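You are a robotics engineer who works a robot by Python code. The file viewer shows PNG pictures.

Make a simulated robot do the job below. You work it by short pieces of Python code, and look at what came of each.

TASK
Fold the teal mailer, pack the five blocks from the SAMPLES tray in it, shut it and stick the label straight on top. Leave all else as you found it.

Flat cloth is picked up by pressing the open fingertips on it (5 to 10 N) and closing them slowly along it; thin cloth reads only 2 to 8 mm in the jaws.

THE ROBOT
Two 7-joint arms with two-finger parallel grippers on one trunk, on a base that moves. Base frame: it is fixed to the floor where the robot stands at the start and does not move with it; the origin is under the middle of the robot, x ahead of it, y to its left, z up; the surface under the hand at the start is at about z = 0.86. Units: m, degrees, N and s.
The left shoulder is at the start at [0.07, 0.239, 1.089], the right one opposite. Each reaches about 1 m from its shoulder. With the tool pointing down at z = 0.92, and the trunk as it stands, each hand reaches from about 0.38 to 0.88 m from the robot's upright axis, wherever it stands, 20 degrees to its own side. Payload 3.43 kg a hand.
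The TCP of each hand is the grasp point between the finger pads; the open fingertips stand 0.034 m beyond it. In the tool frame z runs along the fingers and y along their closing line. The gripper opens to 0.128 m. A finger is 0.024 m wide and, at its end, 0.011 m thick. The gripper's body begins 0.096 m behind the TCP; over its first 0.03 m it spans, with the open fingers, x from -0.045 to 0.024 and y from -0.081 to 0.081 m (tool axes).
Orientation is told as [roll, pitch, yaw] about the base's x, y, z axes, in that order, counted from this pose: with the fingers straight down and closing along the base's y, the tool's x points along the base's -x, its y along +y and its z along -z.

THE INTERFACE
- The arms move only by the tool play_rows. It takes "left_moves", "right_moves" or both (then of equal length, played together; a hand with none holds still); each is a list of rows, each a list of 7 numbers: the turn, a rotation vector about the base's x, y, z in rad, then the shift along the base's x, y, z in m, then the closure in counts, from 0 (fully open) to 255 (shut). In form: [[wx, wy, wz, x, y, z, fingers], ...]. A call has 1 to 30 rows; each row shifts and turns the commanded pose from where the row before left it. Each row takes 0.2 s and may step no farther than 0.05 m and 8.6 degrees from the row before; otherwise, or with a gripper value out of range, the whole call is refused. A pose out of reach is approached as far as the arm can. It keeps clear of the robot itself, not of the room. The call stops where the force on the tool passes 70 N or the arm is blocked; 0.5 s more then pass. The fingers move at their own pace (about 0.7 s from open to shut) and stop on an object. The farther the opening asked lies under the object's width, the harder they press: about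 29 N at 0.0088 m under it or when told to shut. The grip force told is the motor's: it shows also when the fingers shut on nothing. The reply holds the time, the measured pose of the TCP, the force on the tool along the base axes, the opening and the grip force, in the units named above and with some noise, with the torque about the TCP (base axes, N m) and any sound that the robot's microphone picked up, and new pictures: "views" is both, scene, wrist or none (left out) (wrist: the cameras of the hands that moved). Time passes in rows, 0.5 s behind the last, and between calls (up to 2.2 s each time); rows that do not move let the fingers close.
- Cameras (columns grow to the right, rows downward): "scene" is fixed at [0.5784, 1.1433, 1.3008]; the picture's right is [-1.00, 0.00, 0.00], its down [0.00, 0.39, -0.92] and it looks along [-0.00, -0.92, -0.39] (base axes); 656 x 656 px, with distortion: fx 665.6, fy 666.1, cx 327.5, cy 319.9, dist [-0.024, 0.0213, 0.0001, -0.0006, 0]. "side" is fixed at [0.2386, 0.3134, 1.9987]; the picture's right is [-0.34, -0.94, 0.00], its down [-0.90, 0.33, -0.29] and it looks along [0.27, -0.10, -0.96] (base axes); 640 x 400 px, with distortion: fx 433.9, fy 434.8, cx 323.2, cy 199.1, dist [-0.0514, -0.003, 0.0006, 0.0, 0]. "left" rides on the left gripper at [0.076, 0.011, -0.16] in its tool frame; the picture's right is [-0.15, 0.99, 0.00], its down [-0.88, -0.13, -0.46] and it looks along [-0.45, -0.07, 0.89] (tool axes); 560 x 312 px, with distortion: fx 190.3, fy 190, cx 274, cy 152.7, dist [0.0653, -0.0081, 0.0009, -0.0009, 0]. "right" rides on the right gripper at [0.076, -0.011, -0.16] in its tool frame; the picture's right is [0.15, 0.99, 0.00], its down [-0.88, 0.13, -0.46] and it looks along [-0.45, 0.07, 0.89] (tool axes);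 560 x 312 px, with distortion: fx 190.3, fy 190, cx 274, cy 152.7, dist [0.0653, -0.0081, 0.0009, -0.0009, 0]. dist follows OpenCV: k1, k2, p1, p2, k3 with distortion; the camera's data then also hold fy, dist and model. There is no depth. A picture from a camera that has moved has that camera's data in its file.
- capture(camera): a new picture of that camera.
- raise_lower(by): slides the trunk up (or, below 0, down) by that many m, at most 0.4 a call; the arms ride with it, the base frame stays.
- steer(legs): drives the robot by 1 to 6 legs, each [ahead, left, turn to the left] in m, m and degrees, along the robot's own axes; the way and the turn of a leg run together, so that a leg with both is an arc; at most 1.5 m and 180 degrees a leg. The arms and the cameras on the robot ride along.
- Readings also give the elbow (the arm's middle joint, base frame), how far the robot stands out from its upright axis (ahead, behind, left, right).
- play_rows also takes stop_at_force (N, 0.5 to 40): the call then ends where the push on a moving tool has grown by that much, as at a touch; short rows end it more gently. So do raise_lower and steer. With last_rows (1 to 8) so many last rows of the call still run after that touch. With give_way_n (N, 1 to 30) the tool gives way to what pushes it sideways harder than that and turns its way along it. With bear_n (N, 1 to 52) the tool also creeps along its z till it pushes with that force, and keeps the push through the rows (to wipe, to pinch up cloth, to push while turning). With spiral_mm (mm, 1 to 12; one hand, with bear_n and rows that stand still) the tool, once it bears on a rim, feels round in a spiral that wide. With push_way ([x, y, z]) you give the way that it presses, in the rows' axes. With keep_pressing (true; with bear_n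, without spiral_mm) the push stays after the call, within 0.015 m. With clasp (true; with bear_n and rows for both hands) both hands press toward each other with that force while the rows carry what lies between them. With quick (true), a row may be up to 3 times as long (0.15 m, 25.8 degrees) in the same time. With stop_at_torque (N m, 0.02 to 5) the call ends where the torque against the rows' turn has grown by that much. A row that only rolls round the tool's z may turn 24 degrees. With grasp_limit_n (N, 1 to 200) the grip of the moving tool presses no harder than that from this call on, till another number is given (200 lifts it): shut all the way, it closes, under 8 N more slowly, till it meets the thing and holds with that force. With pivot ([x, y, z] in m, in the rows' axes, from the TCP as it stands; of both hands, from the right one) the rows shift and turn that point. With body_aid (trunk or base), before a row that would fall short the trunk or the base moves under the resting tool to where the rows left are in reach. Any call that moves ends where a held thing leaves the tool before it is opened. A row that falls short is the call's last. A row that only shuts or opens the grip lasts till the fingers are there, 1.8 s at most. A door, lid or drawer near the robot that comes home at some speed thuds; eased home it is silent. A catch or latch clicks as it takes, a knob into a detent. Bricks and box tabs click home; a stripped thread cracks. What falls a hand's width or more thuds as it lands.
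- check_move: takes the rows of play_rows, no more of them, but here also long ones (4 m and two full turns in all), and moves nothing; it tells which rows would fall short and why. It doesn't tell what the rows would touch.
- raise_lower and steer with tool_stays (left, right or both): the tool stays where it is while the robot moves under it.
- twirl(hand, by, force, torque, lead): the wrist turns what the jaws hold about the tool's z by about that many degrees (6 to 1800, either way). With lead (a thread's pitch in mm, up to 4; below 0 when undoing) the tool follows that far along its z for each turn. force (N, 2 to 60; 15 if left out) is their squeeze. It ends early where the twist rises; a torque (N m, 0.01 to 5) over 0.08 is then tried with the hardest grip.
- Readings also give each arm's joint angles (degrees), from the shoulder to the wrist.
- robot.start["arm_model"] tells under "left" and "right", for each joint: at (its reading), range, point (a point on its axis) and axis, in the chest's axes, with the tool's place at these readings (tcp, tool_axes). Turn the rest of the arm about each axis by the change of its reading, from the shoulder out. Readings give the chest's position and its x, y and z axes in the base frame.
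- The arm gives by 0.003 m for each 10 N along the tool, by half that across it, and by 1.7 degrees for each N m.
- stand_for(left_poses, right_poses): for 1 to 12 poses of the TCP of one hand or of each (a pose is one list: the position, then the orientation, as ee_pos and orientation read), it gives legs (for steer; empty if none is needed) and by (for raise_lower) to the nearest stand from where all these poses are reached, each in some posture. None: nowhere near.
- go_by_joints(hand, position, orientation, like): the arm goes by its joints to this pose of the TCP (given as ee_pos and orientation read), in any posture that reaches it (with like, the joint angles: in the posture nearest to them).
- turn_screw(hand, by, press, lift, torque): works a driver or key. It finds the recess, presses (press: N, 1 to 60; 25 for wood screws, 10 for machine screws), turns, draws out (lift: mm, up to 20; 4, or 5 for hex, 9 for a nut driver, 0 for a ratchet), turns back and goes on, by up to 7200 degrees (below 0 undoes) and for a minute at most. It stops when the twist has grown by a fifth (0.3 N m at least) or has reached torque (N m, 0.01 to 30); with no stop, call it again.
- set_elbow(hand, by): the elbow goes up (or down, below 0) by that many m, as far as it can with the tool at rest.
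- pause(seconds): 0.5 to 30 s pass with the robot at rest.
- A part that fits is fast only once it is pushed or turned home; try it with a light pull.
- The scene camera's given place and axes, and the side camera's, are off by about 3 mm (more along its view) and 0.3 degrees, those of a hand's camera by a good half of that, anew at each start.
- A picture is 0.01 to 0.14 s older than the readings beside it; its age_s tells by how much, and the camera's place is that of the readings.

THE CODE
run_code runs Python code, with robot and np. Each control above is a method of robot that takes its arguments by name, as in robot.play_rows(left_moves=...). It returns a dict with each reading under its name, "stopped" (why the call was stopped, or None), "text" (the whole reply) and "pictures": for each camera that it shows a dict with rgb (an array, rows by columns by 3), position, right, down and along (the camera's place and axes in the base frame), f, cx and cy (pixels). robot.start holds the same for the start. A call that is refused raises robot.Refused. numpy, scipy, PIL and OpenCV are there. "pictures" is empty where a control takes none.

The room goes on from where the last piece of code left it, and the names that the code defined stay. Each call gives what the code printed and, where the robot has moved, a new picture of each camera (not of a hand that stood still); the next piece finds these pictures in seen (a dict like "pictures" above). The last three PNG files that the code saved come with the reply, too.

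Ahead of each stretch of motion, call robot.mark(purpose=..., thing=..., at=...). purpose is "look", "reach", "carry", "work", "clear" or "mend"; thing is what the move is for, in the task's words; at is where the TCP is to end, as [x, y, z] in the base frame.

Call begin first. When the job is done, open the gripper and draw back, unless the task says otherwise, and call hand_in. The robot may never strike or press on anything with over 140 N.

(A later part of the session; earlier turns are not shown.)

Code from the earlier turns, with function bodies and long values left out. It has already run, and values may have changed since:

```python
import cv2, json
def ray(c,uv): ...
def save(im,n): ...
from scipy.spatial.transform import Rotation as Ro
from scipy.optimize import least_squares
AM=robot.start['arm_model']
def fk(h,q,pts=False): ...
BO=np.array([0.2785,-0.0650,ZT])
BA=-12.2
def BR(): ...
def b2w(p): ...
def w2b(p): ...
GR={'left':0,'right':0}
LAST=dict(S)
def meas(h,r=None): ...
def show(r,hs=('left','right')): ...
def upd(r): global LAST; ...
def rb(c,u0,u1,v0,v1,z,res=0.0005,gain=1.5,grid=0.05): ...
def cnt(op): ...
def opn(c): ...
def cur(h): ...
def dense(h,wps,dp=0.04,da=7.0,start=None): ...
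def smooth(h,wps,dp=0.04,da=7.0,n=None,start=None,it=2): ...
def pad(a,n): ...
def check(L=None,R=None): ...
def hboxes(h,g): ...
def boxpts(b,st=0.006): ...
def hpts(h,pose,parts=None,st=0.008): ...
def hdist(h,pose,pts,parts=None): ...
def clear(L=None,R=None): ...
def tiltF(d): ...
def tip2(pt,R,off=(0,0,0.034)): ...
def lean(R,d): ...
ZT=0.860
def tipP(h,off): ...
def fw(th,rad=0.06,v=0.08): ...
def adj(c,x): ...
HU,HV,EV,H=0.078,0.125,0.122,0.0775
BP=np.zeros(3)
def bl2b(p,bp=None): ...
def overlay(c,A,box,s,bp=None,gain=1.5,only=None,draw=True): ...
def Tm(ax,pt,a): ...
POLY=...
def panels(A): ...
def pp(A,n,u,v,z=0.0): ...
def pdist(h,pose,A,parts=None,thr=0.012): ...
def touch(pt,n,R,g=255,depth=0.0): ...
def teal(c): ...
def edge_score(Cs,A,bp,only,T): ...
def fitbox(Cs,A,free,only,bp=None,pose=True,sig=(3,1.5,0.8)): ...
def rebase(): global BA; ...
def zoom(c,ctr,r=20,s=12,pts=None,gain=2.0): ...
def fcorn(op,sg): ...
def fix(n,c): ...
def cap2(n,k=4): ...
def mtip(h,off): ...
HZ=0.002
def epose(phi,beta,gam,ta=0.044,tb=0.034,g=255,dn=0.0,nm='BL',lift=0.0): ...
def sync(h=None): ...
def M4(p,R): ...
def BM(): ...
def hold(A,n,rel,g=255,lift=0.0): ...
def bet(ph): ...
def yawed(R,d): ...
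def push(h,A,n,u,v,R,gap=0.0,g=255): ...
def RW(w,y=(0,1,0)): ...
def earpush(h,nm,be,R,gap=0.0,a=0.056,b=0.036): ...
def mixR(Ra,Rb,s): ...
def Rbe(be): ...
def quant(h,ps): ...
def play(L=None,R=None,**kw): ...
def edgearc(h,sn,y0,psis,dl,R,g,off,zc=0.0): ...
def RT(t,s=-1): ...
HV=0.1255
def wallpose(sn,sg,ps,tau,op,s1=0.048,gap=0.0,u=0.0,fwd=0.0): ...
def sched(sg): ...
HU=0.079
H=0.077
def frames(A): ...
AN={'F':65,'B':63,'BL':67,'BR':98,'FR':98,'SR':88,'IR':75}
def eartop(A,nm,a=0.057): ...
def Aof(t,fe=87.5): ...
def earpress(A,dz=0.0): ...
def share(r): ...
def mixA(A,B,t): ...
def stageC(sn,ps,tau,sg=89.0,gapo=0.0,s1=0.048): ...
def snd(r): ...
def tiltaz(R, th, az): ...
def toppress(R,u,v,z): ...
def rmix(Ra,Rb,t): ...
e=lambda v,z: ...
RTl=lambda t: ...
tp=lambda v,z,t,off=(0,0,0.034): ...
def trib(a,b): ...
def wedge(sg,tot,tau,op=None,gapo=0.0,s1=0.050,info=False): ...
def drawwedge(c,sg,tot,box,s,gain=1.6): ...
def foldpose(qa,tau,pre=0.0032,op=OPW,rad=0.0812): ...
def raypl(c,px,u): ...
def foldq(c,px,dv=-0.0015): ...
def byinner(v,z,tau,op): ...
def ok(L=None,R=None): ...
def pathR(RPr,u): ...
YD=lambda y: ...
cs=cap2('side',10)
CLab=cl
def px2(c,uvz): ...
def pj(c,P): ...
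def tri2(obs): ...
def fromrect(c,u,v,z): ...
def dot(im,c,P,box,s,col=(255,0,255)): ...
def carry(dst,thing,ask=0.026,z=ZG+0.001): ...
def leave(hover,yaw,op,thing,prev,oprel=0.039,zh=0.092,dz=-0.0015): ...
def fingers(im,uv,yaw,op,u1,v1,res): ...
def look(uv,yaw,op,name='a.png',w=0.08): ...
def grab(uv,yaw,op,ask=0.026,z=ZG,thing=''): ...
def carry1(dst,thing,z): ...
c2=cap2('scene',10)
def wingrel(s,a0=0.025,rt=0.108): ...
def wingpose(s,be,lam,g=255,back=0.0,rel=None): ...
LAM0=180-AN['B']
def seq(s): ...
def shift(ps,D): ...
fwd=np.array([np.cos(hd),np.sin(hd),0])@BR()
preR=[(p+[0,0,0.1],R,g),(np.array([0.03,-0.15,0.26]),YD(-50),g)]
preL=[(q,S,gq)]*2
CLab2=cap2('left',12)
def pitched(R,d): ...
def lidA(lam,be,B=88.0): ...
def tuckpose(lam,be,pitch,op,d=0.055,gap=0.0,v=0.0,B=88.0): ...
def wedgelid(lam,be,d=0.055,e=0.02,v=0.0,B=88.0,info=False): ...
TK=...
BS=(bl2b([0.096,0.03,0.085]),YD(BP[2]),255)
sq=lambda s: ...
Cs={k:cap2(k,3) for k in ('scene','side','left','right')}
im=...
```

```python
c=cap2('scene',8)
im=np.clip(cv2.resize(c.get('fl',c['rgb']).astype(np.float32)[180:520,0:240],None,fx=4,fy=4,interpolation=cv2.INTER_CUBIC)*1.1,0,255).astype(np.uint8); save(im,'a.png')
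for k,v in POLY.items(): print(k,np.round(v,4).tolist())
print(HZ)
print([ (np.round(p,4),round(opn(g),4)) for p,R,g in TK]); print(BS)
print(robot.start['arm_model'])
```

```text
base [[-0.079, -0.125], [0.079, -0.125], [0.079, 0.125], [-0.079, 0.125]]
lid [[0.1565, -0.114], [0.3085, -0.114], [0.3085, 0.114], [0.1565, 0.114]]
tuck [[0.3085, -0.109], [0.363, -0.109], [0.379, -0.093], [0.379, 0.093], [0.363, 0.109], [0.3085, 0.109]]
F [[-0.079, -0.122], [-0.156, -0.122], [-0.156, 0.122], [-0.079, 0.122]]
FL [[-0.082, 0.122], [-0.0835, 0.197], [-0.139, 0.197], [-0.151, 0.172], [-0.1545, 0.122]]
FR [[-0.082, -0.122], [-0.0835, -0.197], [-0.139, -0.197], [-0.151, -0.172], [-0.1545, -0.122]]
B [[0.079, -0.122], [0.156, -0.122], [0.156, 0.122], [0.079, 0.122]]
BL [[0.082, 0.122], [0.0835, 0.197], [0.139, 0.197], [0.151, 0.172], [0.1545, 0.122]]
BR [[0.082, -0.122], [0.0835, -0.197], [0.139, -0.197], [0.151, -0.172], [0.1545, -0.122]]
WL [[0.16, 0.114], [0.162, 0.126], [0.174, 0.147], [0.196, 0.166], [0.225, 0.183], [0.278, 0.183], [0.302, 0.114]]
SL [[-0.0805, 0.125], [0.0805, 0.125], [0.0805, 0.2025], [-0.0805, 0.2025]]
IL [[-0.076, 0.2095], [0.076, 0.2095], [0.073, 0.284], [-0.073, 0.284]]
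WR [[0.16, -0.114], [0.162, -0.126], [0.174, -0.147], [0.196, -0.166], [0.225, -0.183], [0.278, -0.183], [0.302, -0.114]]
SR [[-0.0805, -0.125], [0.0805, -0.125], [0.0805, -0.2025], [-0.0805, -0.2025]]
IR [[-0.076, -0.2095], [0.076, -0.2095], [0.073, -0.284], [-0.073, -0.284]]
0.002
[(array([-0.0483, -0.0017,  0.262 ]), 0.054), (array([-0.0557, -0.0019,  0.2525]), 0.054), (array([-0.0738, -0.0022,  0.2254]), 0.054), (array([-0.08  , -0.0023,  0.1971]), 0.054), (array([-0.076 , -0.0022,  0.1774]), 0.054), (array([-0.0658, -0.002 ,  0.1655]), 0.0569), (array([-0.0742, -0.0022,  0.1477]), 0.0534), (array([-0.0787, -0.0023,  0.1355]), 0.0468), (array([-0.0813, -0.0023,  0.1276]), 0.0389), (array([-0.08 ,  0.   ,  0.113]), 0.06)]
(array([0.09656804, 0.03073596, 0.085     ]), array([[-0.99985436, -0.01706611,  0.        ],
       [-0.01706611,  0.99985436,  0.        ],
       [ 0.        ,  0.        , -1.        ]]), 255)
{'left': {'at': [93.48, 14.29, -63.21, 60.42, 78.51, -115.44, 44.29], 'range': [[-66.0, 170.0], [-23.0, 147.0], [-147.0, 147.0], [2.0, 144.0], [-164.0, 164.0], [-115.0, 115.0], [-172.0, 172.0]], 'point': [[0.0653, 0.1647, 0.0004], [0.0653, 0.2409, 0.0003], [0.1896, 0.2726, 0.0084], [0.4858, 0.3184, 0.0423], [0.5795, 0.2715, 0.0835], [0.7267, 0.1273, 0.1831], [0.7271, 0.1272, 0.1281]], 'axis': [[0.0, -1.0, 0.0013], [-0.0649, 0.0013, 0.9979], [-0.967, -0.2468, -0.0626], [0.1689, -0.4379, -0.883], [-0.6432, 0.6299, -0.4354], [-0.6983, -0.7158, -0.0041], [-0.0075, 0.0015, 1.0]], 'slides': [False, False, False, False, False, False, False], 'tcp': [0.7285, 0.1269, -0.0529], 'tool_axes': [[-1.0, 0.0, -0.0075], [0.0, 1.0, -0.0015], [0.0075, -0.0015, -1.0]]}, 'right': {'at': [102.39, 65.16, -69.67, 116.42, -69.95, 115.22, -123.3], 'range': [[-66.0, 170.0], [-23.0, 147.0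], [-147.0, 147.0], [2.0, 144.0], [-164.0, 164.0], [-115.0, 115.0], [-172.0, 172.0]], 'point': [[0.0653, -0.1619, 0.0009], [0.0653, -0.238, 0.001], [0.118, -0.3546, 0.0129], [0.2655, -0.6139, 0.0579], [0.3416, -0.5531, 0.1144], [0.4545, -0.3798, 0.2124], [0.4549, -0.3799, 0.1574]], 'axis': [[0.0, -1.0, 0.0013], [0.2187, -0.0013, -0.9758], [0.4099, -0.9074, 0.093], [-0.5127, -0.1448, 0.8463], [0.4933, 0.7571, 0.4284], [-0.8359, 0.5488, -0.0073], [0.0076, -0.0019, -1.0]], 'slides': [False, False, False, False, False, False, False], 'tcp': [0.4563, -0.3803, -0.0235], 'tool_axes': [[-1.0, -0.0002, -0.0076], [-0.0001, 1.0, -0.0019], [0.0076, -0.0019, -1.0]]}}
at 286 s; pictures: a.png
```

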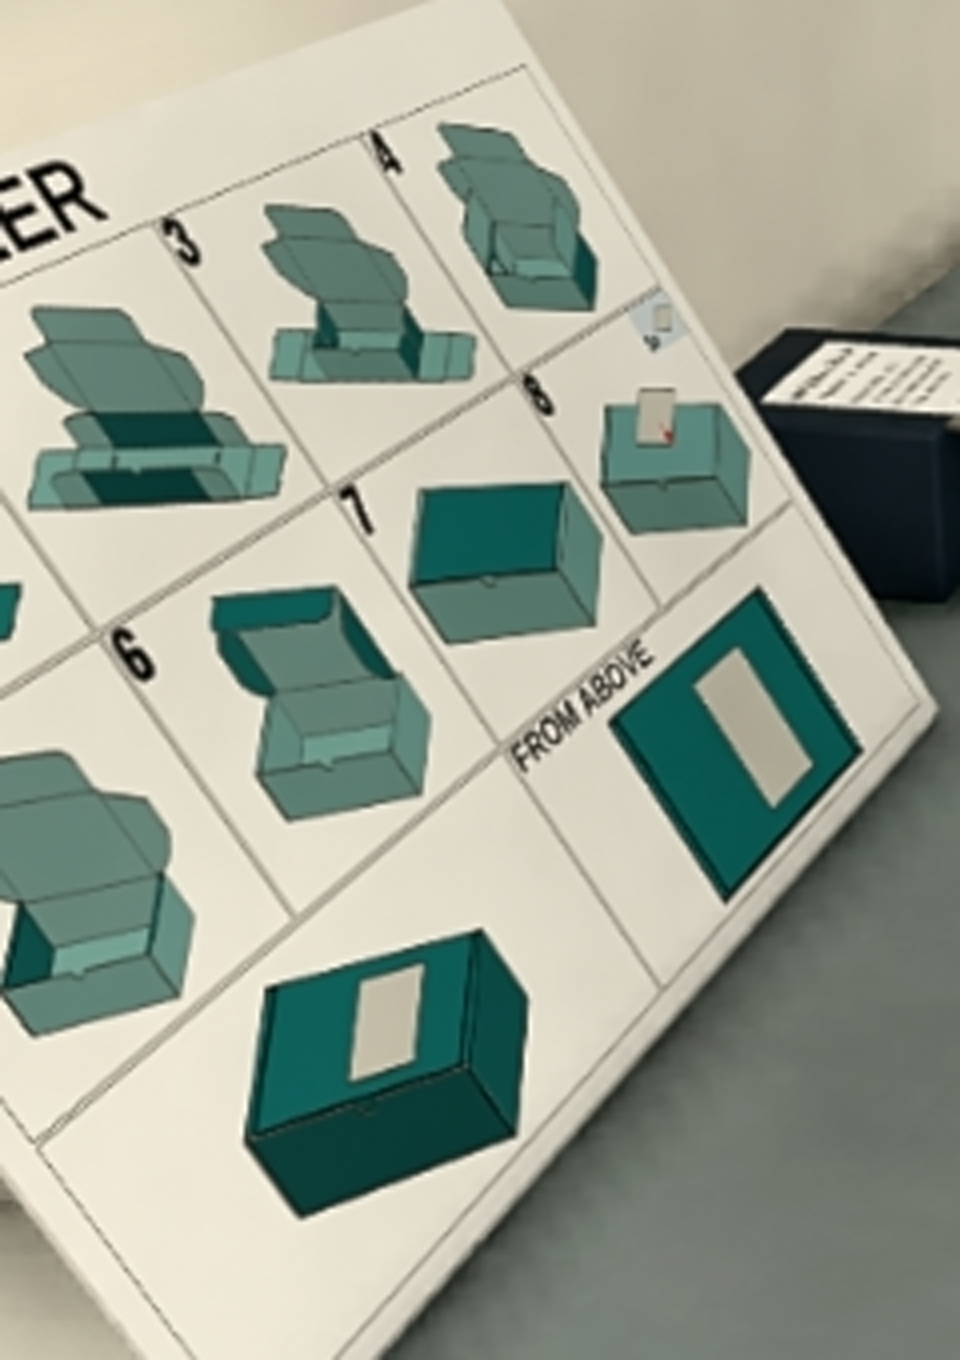

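```python
import types
def chest(D=0,dz=0,side=0,turn=0):
    cp=w2b(np.array(LAST['chest position'])); cR=BR().T@np.array(LAST['chest axes']).T
    lf=np.array([-fwd[1],fwd[0],0])
    return cp-D*fwd+side*lf+[0,0,dz], Ro.from_euler('z',turn,degrees=True).as_matrix()@cR
def ikm(h,pose,ch,q0,wm=0.004):
    cp,cR=ch; p=cR.T@(pose[0]-cp); R=cR.T@pose[1]
    lo,hi=np.array(AM[h]['range']).T
    def f(q):
        pp_,RR=fk(h,q); m=np.minimum(q-lo,hi-q)
        return np.r_[(pp_-p),0.2*Ro.from_matrix(RR@R.T).as_rotvec(),0.002*np.radians(q-q0),wm*np.maximum(0,1-m/20)**2]
    s=least_squares(f,np.clip(q0,lo+.01,hi-.01),bounds=(lo,hi),max_nfev=40)
    q=s.x; return q,np.linalg.norm(s.fun[:6]),np.minimum(q-lo,hi-q)
def follow(h,ps,ch,q0=None,verbose=False):
    q=np.array(LAST[h+'_joint angles'],float) if q0 is None else q0; out=[]
    for i,pose in enumerate(ps):
        q,e,m=ikm(h,pose,ch,q); out.append((q,e,m.min(),int(m.argmin())+1))
        if verbose: print(i,pose[0].round(3),q.round(0),round(e,4),round(m.min(),0),int(m.argmin())+1)
    return out
# check model
for h in ('left','right'):
    cp,cR=chest(); p,R=fk(h,np.array(LAST[h+'_joint angles'])); print(h,(cp+cR@p).round(4),w2b(meas(h)[0]).round(4))
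print(chest()[0])
def wseq(s,lo=34): return [wingpose(s,0,LAM0,back=0.05),wingpose(s,0,LAM0)]+[wingpose(s,b,LAM0) for b in (25,50,75,98)]+[wingpose(s,98,l) for l in (82,70,58,46,lo)]+[wingpose(s,98,lo,back=0.04)]
for s,h in ((1,'left'),(-1,'right')):
    for w in wseq(s): print(s,w[0].round(3),'z',w[1][:,2].round(2),'y',w[1][:,1].round(2),'x',w[1][:,0].round(2))
for D in (0.1,0.14,0.18,0.22):
  for dz in (0,0.09):
    ch=chest(D,dz); row=[]
    for s,h in ((1,'left'),(-1,'right')):
        o=follow(h,(preR if s<0 else [cur('left')])+wseq(s),ch)
        row.append([(int(x[2]),x[3]) if x[1]<0.003 else 'X' for x in o[-12:]])
    print(D,dz); print('  L',row[0]); print('  R',row[1])
```

```text
left [0.1053 0.3052 0.2609] [0.1097 0.3037 0.257 ]
right [0.0223 0.0723 0.0443] [0.0252 0.0712 0.0427]
[-0.42719222 -0.01624787  0.4885    ]
1 [0.099 0.14  0.271] z [-0.08 -0.   -1.  ] y [ 1.    0.02 -0.08] x [-0.02  1.    0.  ]
1 [0.095 0.14  0.221] z [-0.08 -0.   -1.  ] y [ 1.    0.02 -0.08] x [-0.02  1.    0.  ]
1 [0.085 0.137 0.222] z [-0.08 -0.   -1.  ] y [ 0.9   0.44 -0.07] x [-0.44  0.9   0.03]
1 [0.076 0.131 0.222] z [-0.08 -0.   -1.  ] y [ 0.63  0.78 -0.05] x [-0.77  0.63  0.06]
1 [0.071 0.121 0.223] z [-0.08 -0.   -1.  ] y [ 0.24  0.97 -0.02] x [-0.97  0.24  0.08]
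1 [0.071 0.111 0.223] z [-0.08 -0.   -1.  ] y [-0.16  0.99  0.01] x [-0.98 -0.16  0.08]
1 [0.04  0.111 0.216] z [ 0.14  0.   -0.99] y [-0.15  0.99 -0.02] x [-0.98 -0.16 -0.14]
1 [0.012 0.11  0.204] z [ 0.34  0.01 -0.94] y [-0.15  0.99 -0.05] x [-0.93 -0.16 -0.34]
1 [-0.012  0.11   0.186] z [ 0.53  0.01 -0.85] y [-0.13  0.99 -0.07] x [-0.84 -0.15 -0.52]
1 [-0.033  0.11   0.164] z [ 0.69  0.01 -0.72] y [-0.12  0.99 -0.1 ] x [-0.71 -0.15 -0.69]
1 [-0.048  0.109  0.138] z [ 0.83  0.01 -0.56] y [-0.09  0.99 -0.12] x [-0.55 -0.15 -0.82]
1 [-0.081  0.109  0.16 ] z [ 0.83  0.01 -0.56] y [-0.09  0.99 -0.12] x [-0.55 -0.15 -0.82]
-1 [ 0.104 -0.138  0.271] z [-0.08 -0.   -1.  ] y [ 1.    0.02 -0.08] x [-0.02  1.    0.  ]
-1 [ 0.1   -0.138  0.221] z [-0.08 -0.   -1.  ] y [ 1.    0.02 -0.08] x [-0.02  1.    0.  ]
-1 [ 0.09  -0.136  0.222] z [-0.08 -0.   -1.  ] y [ 0.91 -0.41 -0.07] x [ 0.41  0.91 -0.03]
-1 [ 0.081 -0.13   0.222] z [-0.08 -0.   -1.  ] y [ 0.65 -0.75 -0.05] x [ 0.75  0.66 -0.06]
-1 [ 0.075 -0.121  0.223] z [-0.08 -0.   -1.  ] y [ 0.27 -0.96 -0.02] x [ 0.96  0.28 -0.08]
-1 [ 0.074 -0.111  0.223] z [-0.08 -0.   -1.  ] y [-0.12 -0.99  0.01] x [ 0.99 -0.12 -0.08]
-1 [ 0.044 -0.111  0.216] z [ 0.14  0.   -0.99] y [-0.12 -0.99 -0.02] x [ 0.98 -0.12  0.14]
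-1 [ 0.016 -0.112  0.204] z [ 0.34  0.01 -0.94] y [-0.11 -0.99 -0.05] x [ 0.93 -0.12  0.34]
-1 [-0.009 -0.112  0.186] z [ 0.53  0.01 -0.85] y [-0.1  -0.99 -0.07] x [ 0.84 -0.12  0.52]
-1 [-0.029 -0.112  0.164] z [ 0.69  0.01 -0.72] y [-0.08 -0.99 -0.1 ] x [ 0.71 -0.13  0.69]
-1 [-0.044 -0.113  0.138] z [ 0.83  0.01 -0.56] y [-0.06 -0.99 -0.12] x [ 0.56 -0.13  0.82]
-1 [-0.077 -0.113  0.16 ] z [ 0.83  0.01 -0.56] y [-0.06 -0.99 -0.12] x [ 0.56 -0.13  0.82]
0.1 0
  L [(15, 6), (19, 6), (18, 6), (18, 6), (18, 6), (18, 6), (21, 6), (20, 4), (10, 4), (5, 4), (5, 4), 'X']
  R [(17, 6), (21, 6), (21, 6), (21, 6), (21, 6), (20, 6), (23, 6), (17, 4), (8, 4), (3, 4), (0, 5), 'X']
0.1 0.09
  L [(17, 6), (20, 6), (19, 6), (17, 6), (17, 6), (16, 6), (19, 6), (20, 6), (16, 4), (13, 4), (16, 4), (9, 4)]
  R [(22, 6), (26, 6), (25, 6), (24, 6), (22, 6), (21, 6), (23, 6), (21, 4), (12, 5), (1, 5), 'X', 'X']
0.14 0
  L [(15, 6), (18, 6), (18, 6), (18, 6), (18, 6), (17, 6), (22, 6), (23, 6), (17, 4), (10, 4), (9, 4), (3, 4)]
  R [(17, 6), (21, 6), (21, 6), (20, 6), (20, 6), (20, 6), (24, 6), (24, 6), (14, 4), (8, 4), (0, 5), (2, 4)]
0.14 0.09
  L [(17, 6), (21, 6), (19, 6), (18, 6), (17, 6), (16, 6), (20, 6), (22, 6), (22, 4), (19, 4), (20, 4), (13, 4)]
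  R [(22, 6), (26, 6), (25, 6), (24, 6), (23, 6), (22, 6), (25, 6), (25, 6), (14, 5), (2, 5), 'X', 'X']
0.18 0
  L [(15, 6), (18, 6), (18, 6), (18, 6), (17, 6), (17, 6), (23, 6), (25, 6), (23, 4), (16, 4), (15, 4), (8, 4)]
  R [(17, 6), (20, 6), (20, 6), (20, 6), (20, 6), (19, 6), (24, 6), (26, 6), (21, 4), (10, 5), (0, 5), (1, 5)]
0.18 0.09
  L [(18, 6), (22, 6), (21, 6), (19, 6), (18, 6), (17, 6), (21, 6), (24, 6), (26, 6), (24, 4), (25, 4), (18, 4)]
  R [(22, 6), (26, 6), (25, 6), (24, 6), (23, 6), (22, 6), (26, 6), (28, 6), (15, 5), (4, 5), 'X', 'X']
0.22 0
  L [(15, 6), (18, 6), (18, 6), (17, 6), (17, 6), (17, 6), (23, 6), (26, 6), (28, 6), (23, 4), (20, 4), (14, 4)]
  R [(16, 6), (20, 6), (20, 6), (19, 6), (19, 6), (19, 6), (25, 6), (27, 6), (27, 6), (11, 5), (0, 5), (1, 5)]
0.22 0.09
  L [(20, 6), (23, 6), (22, 6), (21, 6), (20, 6), (19, 6), (23, 6), (27, 6), (30, 6), (30, 4), (30, 4), (23, 4)]
  R [(22, 6), (26, 6), (25, 6), (24, 6), (23, 6), (22, 6), (28, 6), (30, 6), (17, 5), (5, 5), 'X', 'X']
at 286 s; pictures: none, as the robot has not moved
```

```python
def tpinch(s,lam,be,g=255,d=0.042,ov=0.024,back=0.0,B=85.5,dn=0.0):
    """side pinch on the tuck flap from side s; camera toward the crease"""
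    A=lidA(lam,be,B); z=np.array([0,-s,0.]); x=np.array([-1.,0,0]); rel=np.eye(4); rel[:3,:3]=np.c_[x,np.cross(z,x),z]
    rel[:3,3]=[0.3085+d,s*(0.109-ov+0.034+back),0.0015+dn]
    return hold(A,'tuck',rel,g)
def tseq(s): return [tpinch(s,38,0,back=0.05),tpinch(s,38,0)]+[tpinch(s,38-(b/95)*4,b) for b in (24,48,72,95)]+[tpinch(s,24,95),tpinch(s,24,95,back=0.05)]
for w in tseq(1): print(w[0].round(3),'z',w[1][:,2].round(2),'x',w[1][:,0].round(2))
def fmt(o): return [(int(x[2]),x[3]) if x[1]<0.003 else 'X' for x in o]
for D in (0.12,0.16,0.20):
  for dz in (-0.06,0,0.06):
    ch=chest(D,dz); print(D,dz)
    for s,h in ((1,'left'),(-1,'right')):
        w=wseq(s,38); o=follow(h,(preR if s<0 else [cur('left')])+w,ch); q=o[-1][0]
        tr=dense(h,[tseq(s)[0]],dp=0.1,da=25,start=w[-1])
        o2=follow(h,tr+tseq(s)[1:],ch,q)
        print('  ',h,fmt(o[-4:]),'|',fmt(o2),o2[-1][0].round(0))
```

```text
[-0.07   0.167  0.199] z [ 0.02 -1.    0.  ] x [ 0.79  0.01 -0.62]
[-0.069  0.117  0.199] z [ 0.02 -1.    0.  ] x [ 0.79  0.01 -0.62]
[-0.079  0.117  0.18 ] z [ 0.02 -1.    0.  ] x [ 0.97  0.02 -0.22]
[-0.08   0.117  0.16 ] z [ 0.02 -1.    0.  ] x [0.98 0.02 0.21]
[-0.075  0.117  0.141] z [ 0.02 -1.    0.  ] x [0.8  0.01 0.6 ]
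[-0.063  0.117  0.128] z [ 0.02 -1.    0.  ] x [0.48 0.01 0.87]
[-0.069  0.117  0.101] z [ 0.02 -1.    0.  ] x [0.33 0.01 0.95]
[-0.07   0.167  0.101] z [ 0.02 -1.    0.  ] x [0.33 0.01 0.95]
0.12 -0.06
   left [(12, 4), (4, 4), (1, 4), 'X'] | ['X', 'X', (10, 4), (13, 3), (9, 7), (12, 7), (14, 5), (14, 5), (14, 5), (14, 5), (15, 5), (12, 5)] [  81.   50. -134.   96. -151.  -59.   47.]
   right [(9, 4), (1, 4), (0, 4), 'X'] | ['X', 'X', (9, 4), (4, 3), (11, 3), (15, 7), (15, 5), (15, 5), (14, 5), (15, 5), (15, 5), (14, 5)] [  79.   56. -132.  101. -150.  -54.   43.]
0.12 0
   left [(14, 4), (8, 4), (7, 4), (0, 4)] | [(0, 4), (6, 4), (15, 3), (13, 3), (11, 3), (15, 3), (14, 5), (14, 5), (14, 5), (14, 5), (15, 5), (13, 5)] [  74.   46. -133.   87. -150.  -63.   44.]
   right [(11, 4), (5, 4), (2, 5), 'X'] | ['X', (2, 4), (13, 4), (9, 3), (13, 5), (17, 3), (15, 5), (15, 5), (15, 5), (15, 5), (15, 5), (15, 5)] [  71.   52. -131.   92. -149.  -59.   40.]
0.12 0.06
   left [(17, 4), (13, 4), (13, 4), (6, 4)] | [(7, 4), (14, 4), (23, 3), (15, 3), (13, 3), (16, 5), (14, 5), (14, 5), (14, 5), (15, 5), (15, 5), (14, 5)] [  67.   41. -132.   77. -150.  -68.   41.]
   right [(14, 4), (4, 5), (0, 5), (0, 5)] | ['X', (7, 4), (18, 4), (32, 4), (46, 4), (43, 4), (44, 4), (46, 6), (41, 6), (37, 6), (35, 6), (31, 6)] [  4.  26.  -8.  82. -63.  83. -77.]
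0.16 -0.06
   left [(18, 4), (10, 4), (7, 4), (1, 4)] | ['X', (4, 4), (15, 3), (13, 3), (7, 7), (10, 7), (15, 5), (14, 5), (14, 5), (14, 5), (15, 5), (13, 5)] [  81.   46. -133.   88. -151.  -62.   51.]
   right [(15, 4), (8, 4), (5, 4), (0, 4)] | ['X', (5, 4), (16, 4), (27, 4), (38, 4), (36, 4), (36, 4), (38, 4), (41, 4), (44, 4), (47, 4), (49, 4)] [ 21.  49. -39.  94. -35.  59. -79.]
0.16 0
   left [(20, 4), (13, 4), (12, 4), (5, 4)] | [(4, 4), (11, 4), (19, 3), (14, 3), (11, 7), (13, 7), (15, 5), (14, 5), (14, 5), (15, 5), (15, 5), (14, 5)] [  74.   42. -132.   80. -150.  -67.   48.]
   right [(17, 4), (9, 5), (2, 5), (4, 4)] | [(2, 4), (9, 4), (19, 4), (32, 4), (45, 4), (42, 4), (43, 4), (45, 4), (48, 4), (52, 4), (53, 6), (48, 6)] [ 16.  41. -32.  86. -42.  67. -81.]
0.16 0.06
   left [(23, 4), (18, 4), (18, 4), (11, 4)] | [(11, 4), (18, 4), (28, 3), (16, 3), (13, 3), (15, 3), (15, 5), (15, 5), (15, 5), (15, 5), (16, 5), (15, 5)] [  67.   37. -131.   69. -149.  -72.   46.]
   right [(18, 5), (5, 5), (0, 5), (0, 5)] | [(0, 5), (13, 4), (24, 4), (38, 4), (52, 4), (50, 4), (51, 4), (50, 6), (46, 6), (42, 6), (40, 6), (35, 6)] [ 12.  30. -18.  75. -56.  79. -81.]
0.2 -0.06
   left [(25, 4), (16, 4), (13, 4), (7, 4)] | [(4, 4), (10, 4), (21, 4), (12, 7), (6, 7), (8, 7), (16, 5), (15, 5), (15, 5), (15, 5), (15, 5), (14, 5)] [  81.   43. -132.   80. -150.  -66.   54.]
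   right [(22, 4), (14, 4), (8, 5), (5, 4)] | [(5, 4), (12, 4), (22, 4), (34, 4), (46, 4), (43, 4), (43, 4), (45, 4), (48, 4), (52, 4), (54, 4), (51, 6)] [ 25.  44. -37.  87. -38.  64. -76.]
0.2 0
   left [(26, 6), (20, 4), (18, 4), (11, 4)] | [(9, 4), (16, 4), (28, 4), (14, 7), (8, 7), (11, 7), (15, 5), (15, 5), (15, 5), (15, 5), (15, 5), (14, 5)] [  74.   38. -132.   71. -149.  -71.   52.]
   right [(24, 4), (10, 5), (3, 5), (5, 5)] | [(7, 5), (15, 4), (26, 4), (39, 4), (52, 4), (49, 4), (50, 4), (52, 4), (56, 4), (52, 6), (49, 6), (44, 6)] [ 21.  38. -33.  78. -43.  70. -80.]
0.2 0.06
   left [(27, 6), (24, 4), (23, 4), (16, 4)] | [(16, 4), (23, 4), (33, 3), (16, 7), (11, 7), (13, 7), (15, 5), (15, 5), (15, 5), (15, 5), (16, 5), (15, 5)] [  66.   33. -131.   59. -148.  -76.   50.]
   right [(19, 5), (6, 5), (0, 5), (0, 5)] | [(1, 5), (20, 4), (31, 4), (45, 4), (53, 6), (57, 4), (56, 6), (52, 6), (48, 6), (44, 6), (41, 6), (36, 6)] [ 20.  31. -27.  67. -50.  78. -85.]
at 286 s; pictures: none, as the robot has not moved
```

```python
def Rfw(al,yaw,up=1):
    """tool pointing along +u (yaw), dipped by al; closing vertical; up=+1: camera to the left"""
    z=np.array([np.cos(np.radians(al)),0,-np.sin(np.radians(al))]); x=np.array([0,up*1.0,0]); return yawed(np.c_[x,np.cross(z,x),z],yaw)
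for D in (0.14,0.17,0.20):
  for dz in (-0.06,0):
    ch=chest(D,dz); print(D,dz)
    w=wseq(1,42); q=follow('left',[cur('left')]+w,ch)[-1][0]
    for al in (18,30):
      for up in (1,-1):
        R=Rfw(al,4,up); R2=Rfw(al,1,up)
        Wd=(np.array([-0.05,0.02,0.13]),pitched(YD(-90 if up>0 else 90),20),100)
        ps=dense('left',[Wd],dp=0.1,da=30,start=w[-1]); n=len(ps)
        pre=(np.array([0.27,0.27,0.10]),R,200); pk=(np.array([0.342,0.274,0.08])-0.034*R[:,2],R,255)
        pl=(np.array([-0.035,0,0.098])-0.034*R2[:,2],R2,255)
        ps+=dense('left',[pre,pk,(pk[0]+[-0.05,0,0.06],R,255),(pl[0]+[0,0,0.04],R2,255),pl,(pl[0]-0.04*R2[:,2],R2,200)],dp=0.15,da=30,start=Wd)
        o=follow('left',ps,ch,q); print('   al',al,'up',up,fmt(o[:n]),'|',fmt(o[n:]))
```

```text
0.14 -0.06
   al 18 up 1 [(3, 4), (8, 4), (15, 4), (23, 4)] | [(18, 3), (17, 3), (19, 3), (19, 3), (18, 3), (19, 3), (16, 6), (8, 6), (15, 6), (11, 4)]
   al 18 up -1 [(7, 4), (8, 7), (0, 6)] | [(14, 7), (17, 7), (15, 7), (17, 7), (19, 7), (18, 7), (18, 4), (11, 4), (15, 4), (11, 4)]
   al 30 up 1 [(3, 4), (8, 4), (15, 4), (23, 4)] | [(19, 3), (17, 3), (19, 3), (19, 3), (18, 3), (20, 3), (17, 4), (9, 4), (11, 6), (7, 4)]
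   al 30 up -1 [(7, 4), (8, 7), (0, 6)] | [(14, 7), (21, 7), (22, 7), (25, 7), (24, 7), (17, 7), (16, 7), (9, 4), (13, 4), (7, 4)]
0.14 0
   al 18 up 1 [(6, 4), (11, 4), (18, 4), (26, 4)] | [(21, 3), (19, 3), (21, 3), (21, 3), (20, 3), (20, 3), (18, 6), (9, 6), (15, 6), (14, 6)]
   al 18 up -1 [(11, 4), (11, 6), (4, 6)] | [(15, 7), (17, 7), (15, 7), (16, 7), (20, 7), (19, 7), (21, 7), (18, 4), (19, 7), (18, 4)]
   al 30 up 1 [(6, 4), (11, 4), (18, 4), (26, 4)] | [(21, 3), (19, 3), (23, 3), (22, 3), (21, 3), (22, 3), (22, 4), (9, 6), (9, 6), (6, 6)]
   al 30 up -1 [(11, 4), (11, 6), (4, 6)] | [(16, 7), (20, 7), (19, 7), (22, 7), (21, 7), (16, 7), (16, 7), (13, 6), (19, 4), (13, 4)]
0.17 -0.06
   al 18 up 1 [(7, 4), (13, 4), (20, 4), (28, 4)] | [(26, 3), (24, 3), (28, 3), (29, 3), (27, 3), (27, 3), (21, 6), (8, 6), (14, 6), (13, 4)]
   al 18 up -1 [(12, 4), (12, 7), (3, 7)] | [(15, 7), (18, 7), (15, 7), (17, 7), (19, 7), (17, 7), (18, 7), (14, 4), (18, 7), (13, 4)]
   al 30 up 1 [(7, 4), (13, 4), (20, 4), (28, 4)] | [(27, 3), (25, 3), (28, 3), (27, 3), (26, 3), (28, 3), (22, 4), (12, 6), (13, 6), (10, 4)]
   al 30 up -1 [(12, 4), (12, 7), (3, 7)] | [(16, 7), (22, 7), (23, 7), (27, 7), (25, 7), (17, 7), (16, 7), (10, 6), (16, 4), (10, 4)]
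0.17 0
   al 18 up 1 [(11, 4), (16, 4), (22, 4), (30, 4)] | [(30, 3), (29, 3), (32, 3), (33, 3), (31, 3), (30, 3), (24, 6), (10, 6), (15, 6), (14, 6)]
   al 18 up -1 [(12, 6), (14, 6), (7, 6)] | [(16, 7), (17, 7), (15, 7), (16, 7), (21, 7), (19, 7), (21, 7), (21, 4), (19, 7), (20, 4)]
   al 30 up 1 [(11, 4), (16, 4), (22, 4), (30, 4)] | [(30, 3), (29, 3), (33, 3), (32, 3), (31, 3), (32, 3), (27, 4), (10, 6), (12, 6), (8, 6)]
   al 30 up -1 [(12, 6), (14, 6), (7, 6)] | [(17, 7), (21, 7), (21, 7), (24, 7), (23, 7), (16, 7), (16, 7), (14, 6), (17, 7), (15, 6)]
0.2 -0.06
   al 18 up 1 [(12, 4), (18, 4), (25, 4), (33, 4)] | [(30, 3), (30, 3), (35, 3), (35, 3), (33, 3), (33, 3), (26, 6), (9, 6), (14, 6), (13, 6)]
   al 18 up -1 [(14, 6), (15, 6), (6, 7)] | [(16, 7), (18, 7), (15, 7), (17, 7), (20, 7), (17, 7), (18, 7), (18, 4), (17, 7), (16, 4)]
   al 30 up 1 [(12, 4), (18, 4), (25, 4), (33, 4)] | [(31, 3), (29, 3), (33, 3), (31, 3), (31, 3), (33, 3), (27, 4), (13, 6), (15, 6), (12, 6)]
   al 30 up -1 [(14, 6), (15, 6), (6, 7)] | [(17, 7), (23, 7), (24, 7), (30, 7), (26, 7), (17, 7), (15, 7), (11, 6), (16, 6), (13, 6)]
0.2 0
   al 18 up 1 [(15, 4), (21, 4), (27, 4), (35, 4)] | [(34, 3), (34, 3), (39, 3), (38, 4), (37, 3), (36, 3), (29, 6), (11, 6), (15, 6), (13, 6)]
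   al 18 up -1 [(13, 6), (14, 6), (10, 6)] | [(17, 7), (17, 7), (15, 7), (16, 7), (22, 7), (20, 7), (21, 7), (24, 7), (19, 7), (21, 7)]
   al 30 up 1 [(15, 4), (21, 4), (27, 4), (35, 4)] | [(34, 3), (34, 3), (38, 3), (35, 3), (36, 3), (37, 3), (32, 4), (12, 6), (15, 6), (10, 6)]
   al 30 up -1 [(13, 6), (14, 6), (10, 6)] | [(19, 7), (23, 7), (23, 7), (29, 7), (25, 7), (17, 7), (16, 7), (17, 7), (16, 7), (17, 6)]
at 286 s; pictures: none, as the robot has not moved
```

```python
g40=cnt(0.037)
pR=wingpose(-1,0,LAM0,g=GR['right'],back=0.055); pL=wingpose(1,0,LAM0,g=GR['left'],back=0.055)
c0=cur('right')
Rp=smooth('right',[(c0[0]+[0,-0.001,0.105],c0[1],None),((0.025,-0.02,0.235),YD(-25),None),((0.035,-0.14,0.28),YD(-70),None),pR],dp=0.04,da=7.5,it=1)
n=len(Rp); Lp=[cur('left')]*4+smooth('left',[pL],n=n-4)
print(n,len(Lp))
for a,b in zip(Lp,Rp): print(b[0].round(3),pdist('right',b,AN,thr=0.015),pdist('left',a,AN,thr=0.015))
clear(Lp,Rp); print(ok(Lp,Rp))
```

```text
15 15
[0.026 0.07  0.084] {} {}
[0.026 0.069 0.122] {} {}
[0.026 0.059 0.159] {} {}
[0.025 0.034 0.183] {} {}
[0.025 0.009 0.207] {'tuck': (0.0102, 'body')} {}
[ 0.025 -0.016  0.23 ] {} {}
[ 0.026 -0.036  0.241] {} {}
[ 0.028 -0.056  0.248] {} {}
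[ 0.03  -0.075  0.256] {} {}
[ 0.031 -0.095  0.263] {} {}
[ 0.033 -0.114  0.27 ] {} {}
[ 0.035 -0.133  0.277] {} {}
[ 0.053 -0.14   0.279] {} {}
[ 0.079 -0.139  0.277] {'lid': (0.0137, 'tip+'), 'tuck': (0.0123, 'fin+')} {}
[ 0.104 -0.138  0.276] {} {}
hand-hand (0.125, 'body') row 2 lowest body {'left': np.float64(0.355), 'right': np.float64(0.179)}
(True, 'every row is in reach')
at 286 s; pictures: scene, side
```

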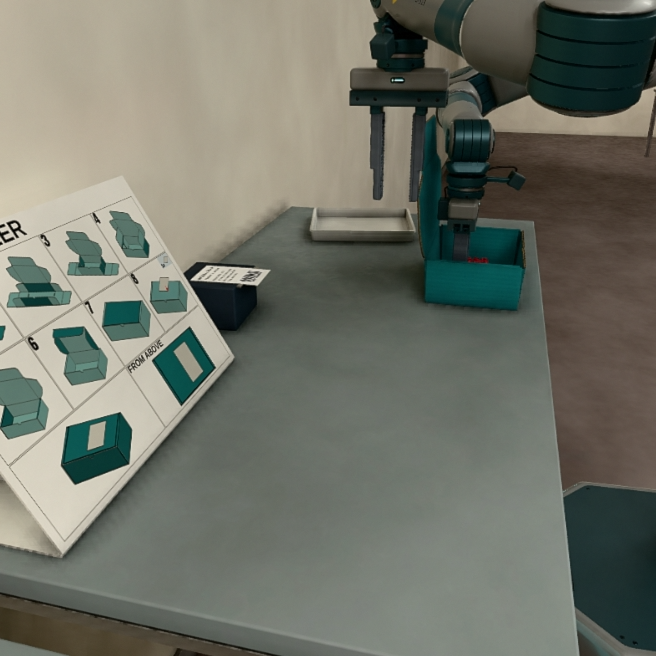

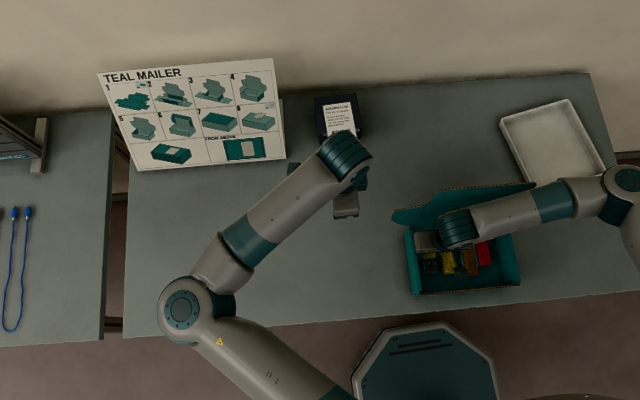

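```python
Rp=smooth('right',[(c0[0]+[0,-0.001,0.10],c0[1],None),((0.012,-0.02,0.238),YD(-22),None),((0.035,-0.15,0.285),YD(-72),None),pR],dp=0.04,da=7.5,it=1)
n=len(Rp); Lp=[cur('left')]*4+smooth('left',[pL],n=n-4)
print([pdist('right',b,AN,thr=0.015) for b in Rp])
robot.mark(purpose='reach',thing="the mailer lid's two wings",at=[float(x) for x in b2w(pR[0])])
r=play(L=Lp,R=Rp)
Cs={k:cap2(k,3) for k in ('scene','side','left','right')}
save(np.vstack([overlay(Cs[k],AN,(0,0,560,312),2,only=['lid','tuck','WL','WR','SL','SR','F']) for k in ('left','right')]),'a.png')
save(overlay(Cs['scene'],AN,(340,60,580,340),4,only=['lid','tuck','WL','WR','SL','SR','F']),'b.png')
save(overlay(Cs['side'],AN,(340,130,600,330),4,only=['lid','tuck','WL','WR','SL','SR','F']),'c.png')
```

```text
[{}, {}, {}, {}, {}, {}, {}, {}, {}, {}, {}, {}, {}, {}, {}]
t 290.2 stopped: None
  left p [0.1009 0.1415 0.2755] z [-0.073  0.001 -0.997] y [ 0.997  0.016 -0.073] dmm [ 1.2  1.7 -0.1] F [ 0.2  0.5 -0.1] M [-0.03 -0.01 -0.04] op 0.0399 gf 0.1 q [  85   32  -79  110   92 -100  -15]
  right p [ 0.1051 -0.1391  0.2716] z [-0.085 -0.003 -0.996] y [ 0.996  0.019 -0.085] dmm [ 0.7 -0.9 -4. ] F [-1.4 -1.2  0. ] M [ 0.    0.03 -0.02] op 0.0372 gf 0.0 q [ 84  37 -79 114 -87 100 -10]
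   ["left joints allow a turn about the tool's z of: [150.0, -190.0]", "right joints allow a turn about the tool's z of: [180.0, -160.0]"]
at 290 s; pictures: scene, right, left, side, a.png, b.png, c.png
```

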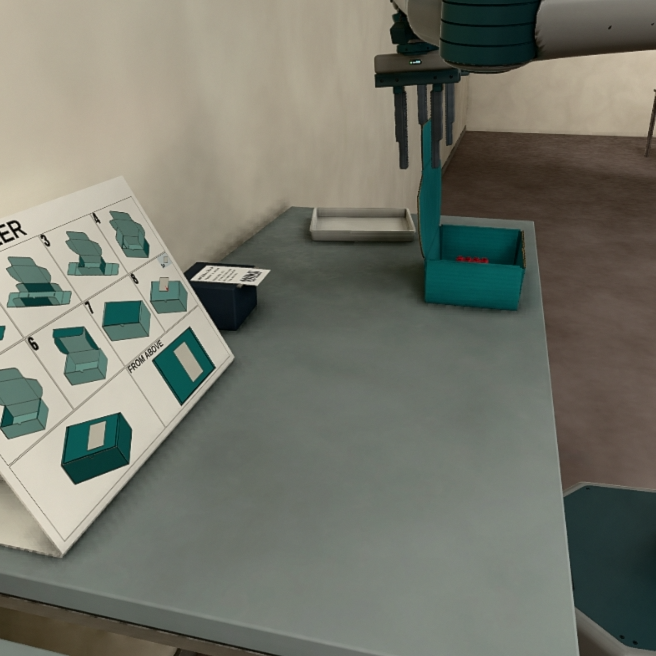

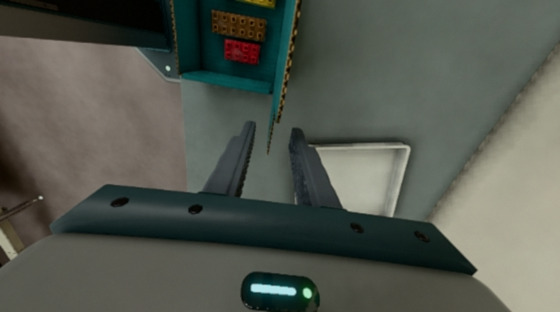

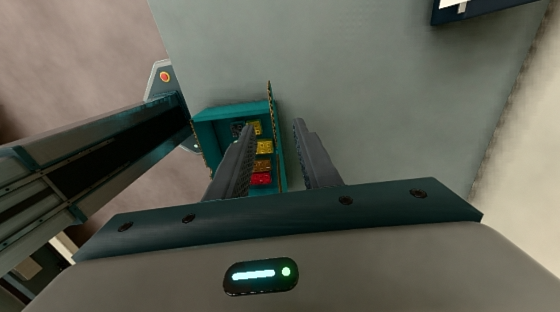

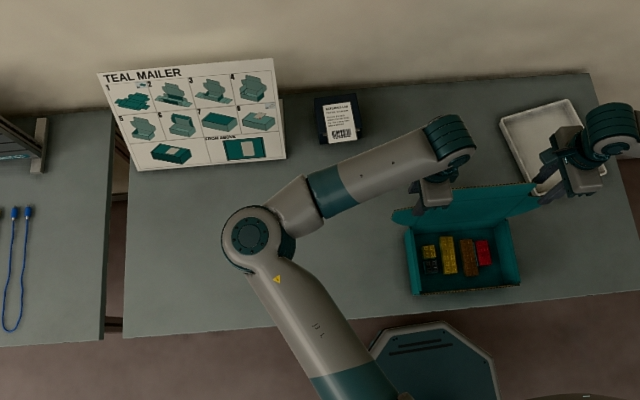

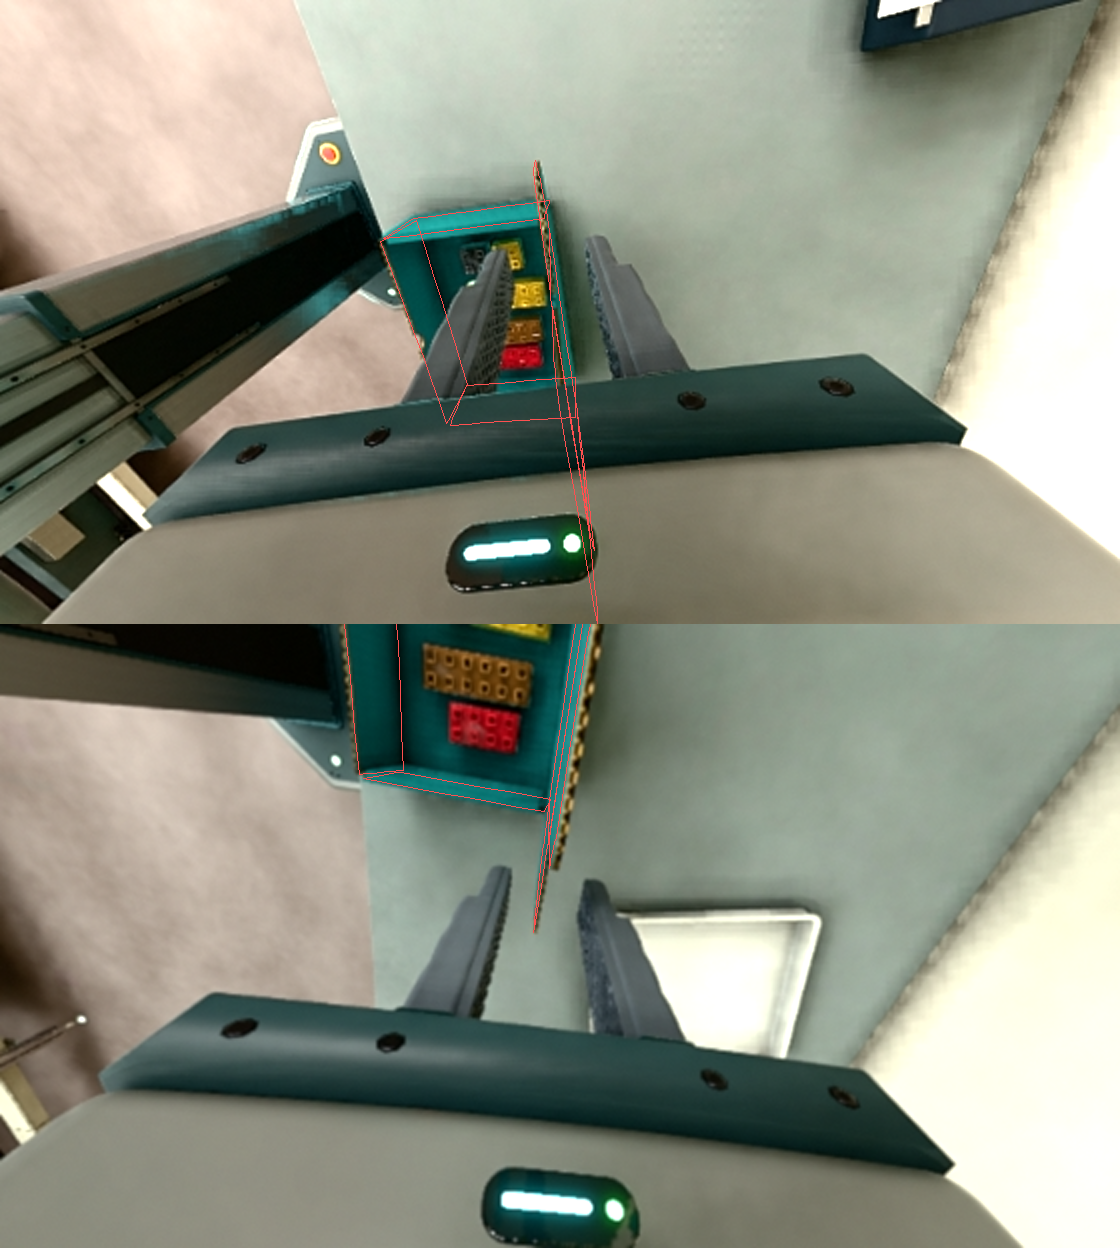

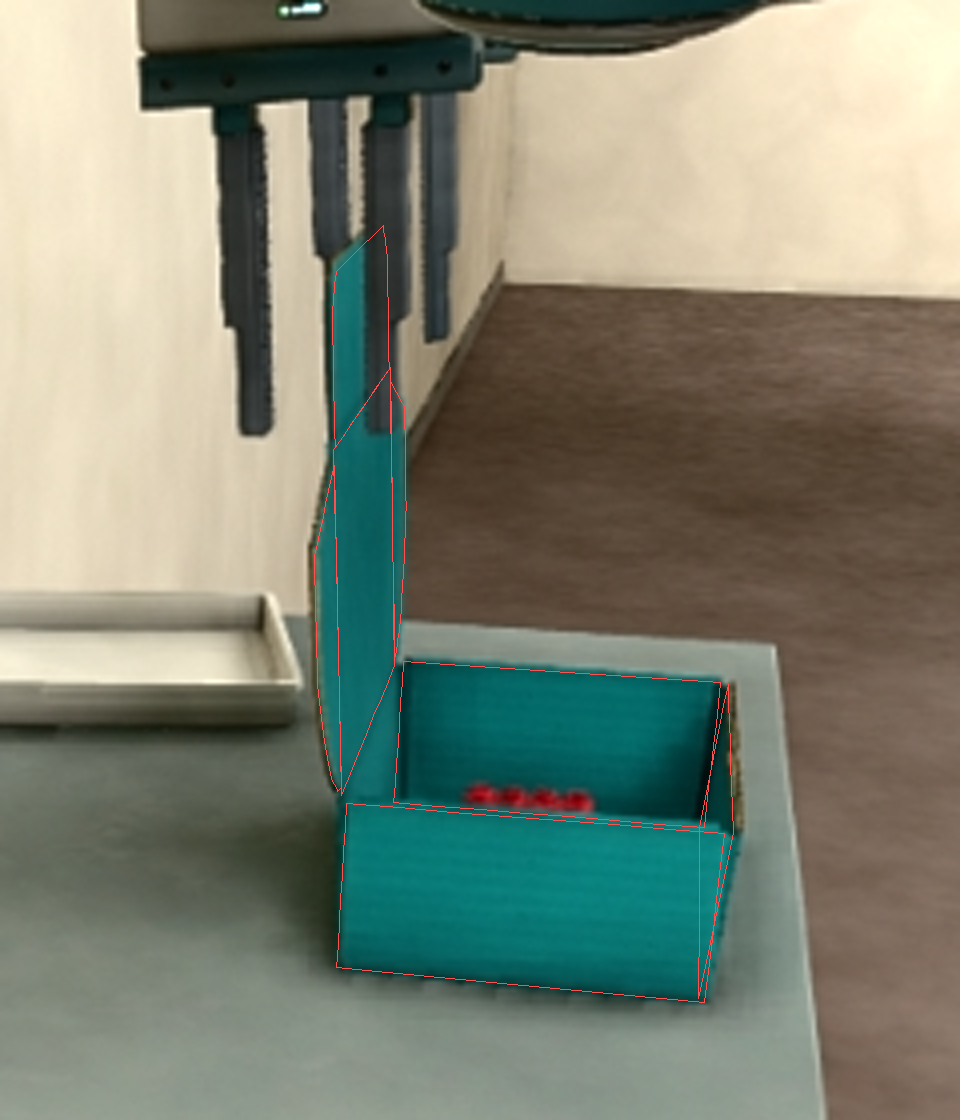

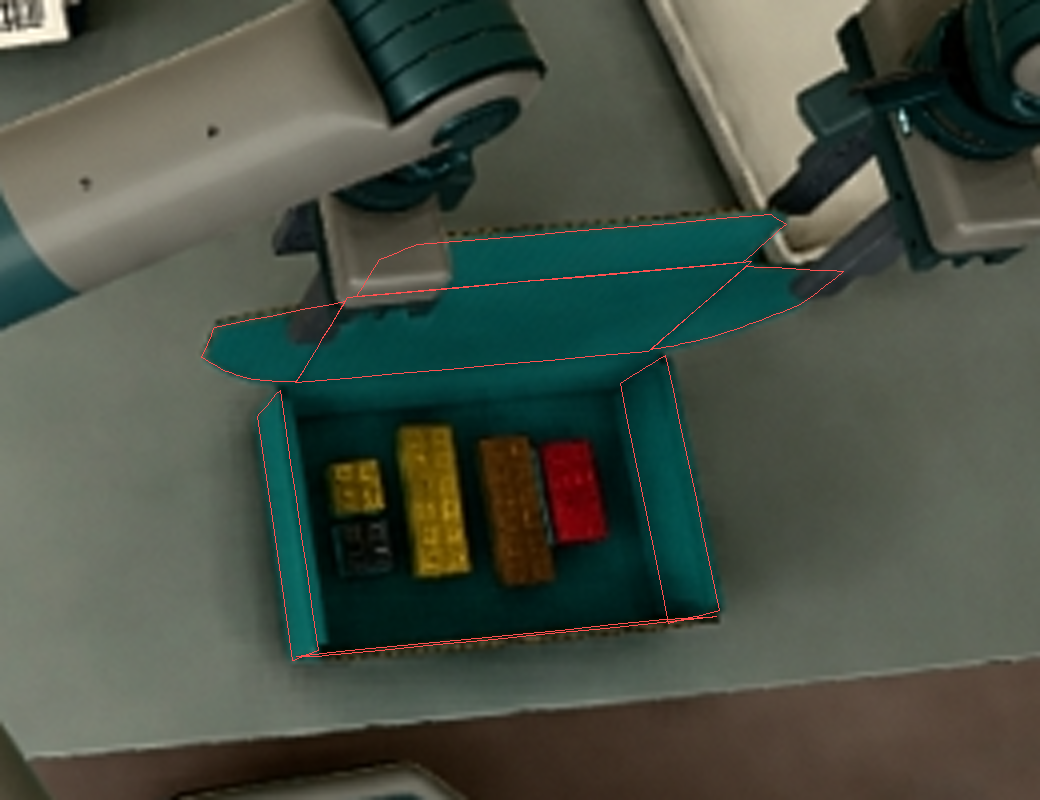

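```python
for k,uv in (('right',(41,198)),('right',(5,30)),('right',(5,120)),('left',(55,240)),('left',(5,5)),('left',(5,130))):
    c=Cs[k]; d=ray(c,[uv])[0]; t=-c['position'][2]/d[2]; print(k,uv,w2b(c['position']+t*d).round(2))
print(LAST['stands out'])
A2,bp2=fitbox(Cs,AN,['lid','tuck'],['lid','tuck','WL','WR','SL','SR','F'])
```

```text
right (41, 198) [-1.88 -1.61 -0.86]
right (5, 30) [-1.58 -0.25 -0.86]
right (5, 120) [-1.86 -0.86 -0.86]
left (55, 240) [-2.47 -1.25 -0.86]
left (5, 5) [-1.42  0.61 -0.86]
left (5, 130) [-2.03 -0.07 -0.86]
[0.62, 0.299, 0.511, 0.546]
bp [ 0.0014 -0.0019  1.2865] {'F': 85.5, 'B': 85.5, 'BL': 90, 'BR': 90, 'FR': 90, 'SR': 90, 'IR': 180, 'FL': 90, 'SL': 90, 'IL': 180, 'lid': np.float64(-1.1), 'tuck': np.float64(3.3), 'WL': 0, 'WR': 0}
at 290 s; pictures: none, as the robot has not moved
```

```python
robot.mark(purpose='reach',thing="the mailer lid's two wings (make room to swing the lid)",at=[float(x) for x in b2w(pR[0])])
r=upd(robot.steer(legs=[[-0.19,0,0]],tool_stays='both')); show(r)
print(r['robot x, y, heading'],r['trunk travel left (down, up)'],r['chest position'])
```

```text
t 294.7 stopped: None
  left p [0.1049 0.1436 0.2735] z [-0.077  0.    -0.997] y [ 0.997  0.019 -0.077] dmm [ 5.1  3.8 -2.1] F [-0.1 -1.2 -0.6] M [ 0.   -0.01  0.01] op 0.0399 gf 0.0 q [  88   18  -81   64   87 -100  -47]
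  right p [ 0.1099 -0.1355  0.2717] z [-0.085 -0.004 -0.996] y [ 0.996  0.024 -0.085] dmm [ 5.4  2.6 -3.9] F [0.6 0.1 0. ] M [-0.01 -0.   -0.02] op 0.0372 gf 0.1 q [ 88  23 -82  70 -91  99 -40]
[-0.316, 0.066, -11.9] [-0.831, 0.109] [-0.3092, 0.066, 1.3511]
at 295 s; pictures: scene, right, left, side
```

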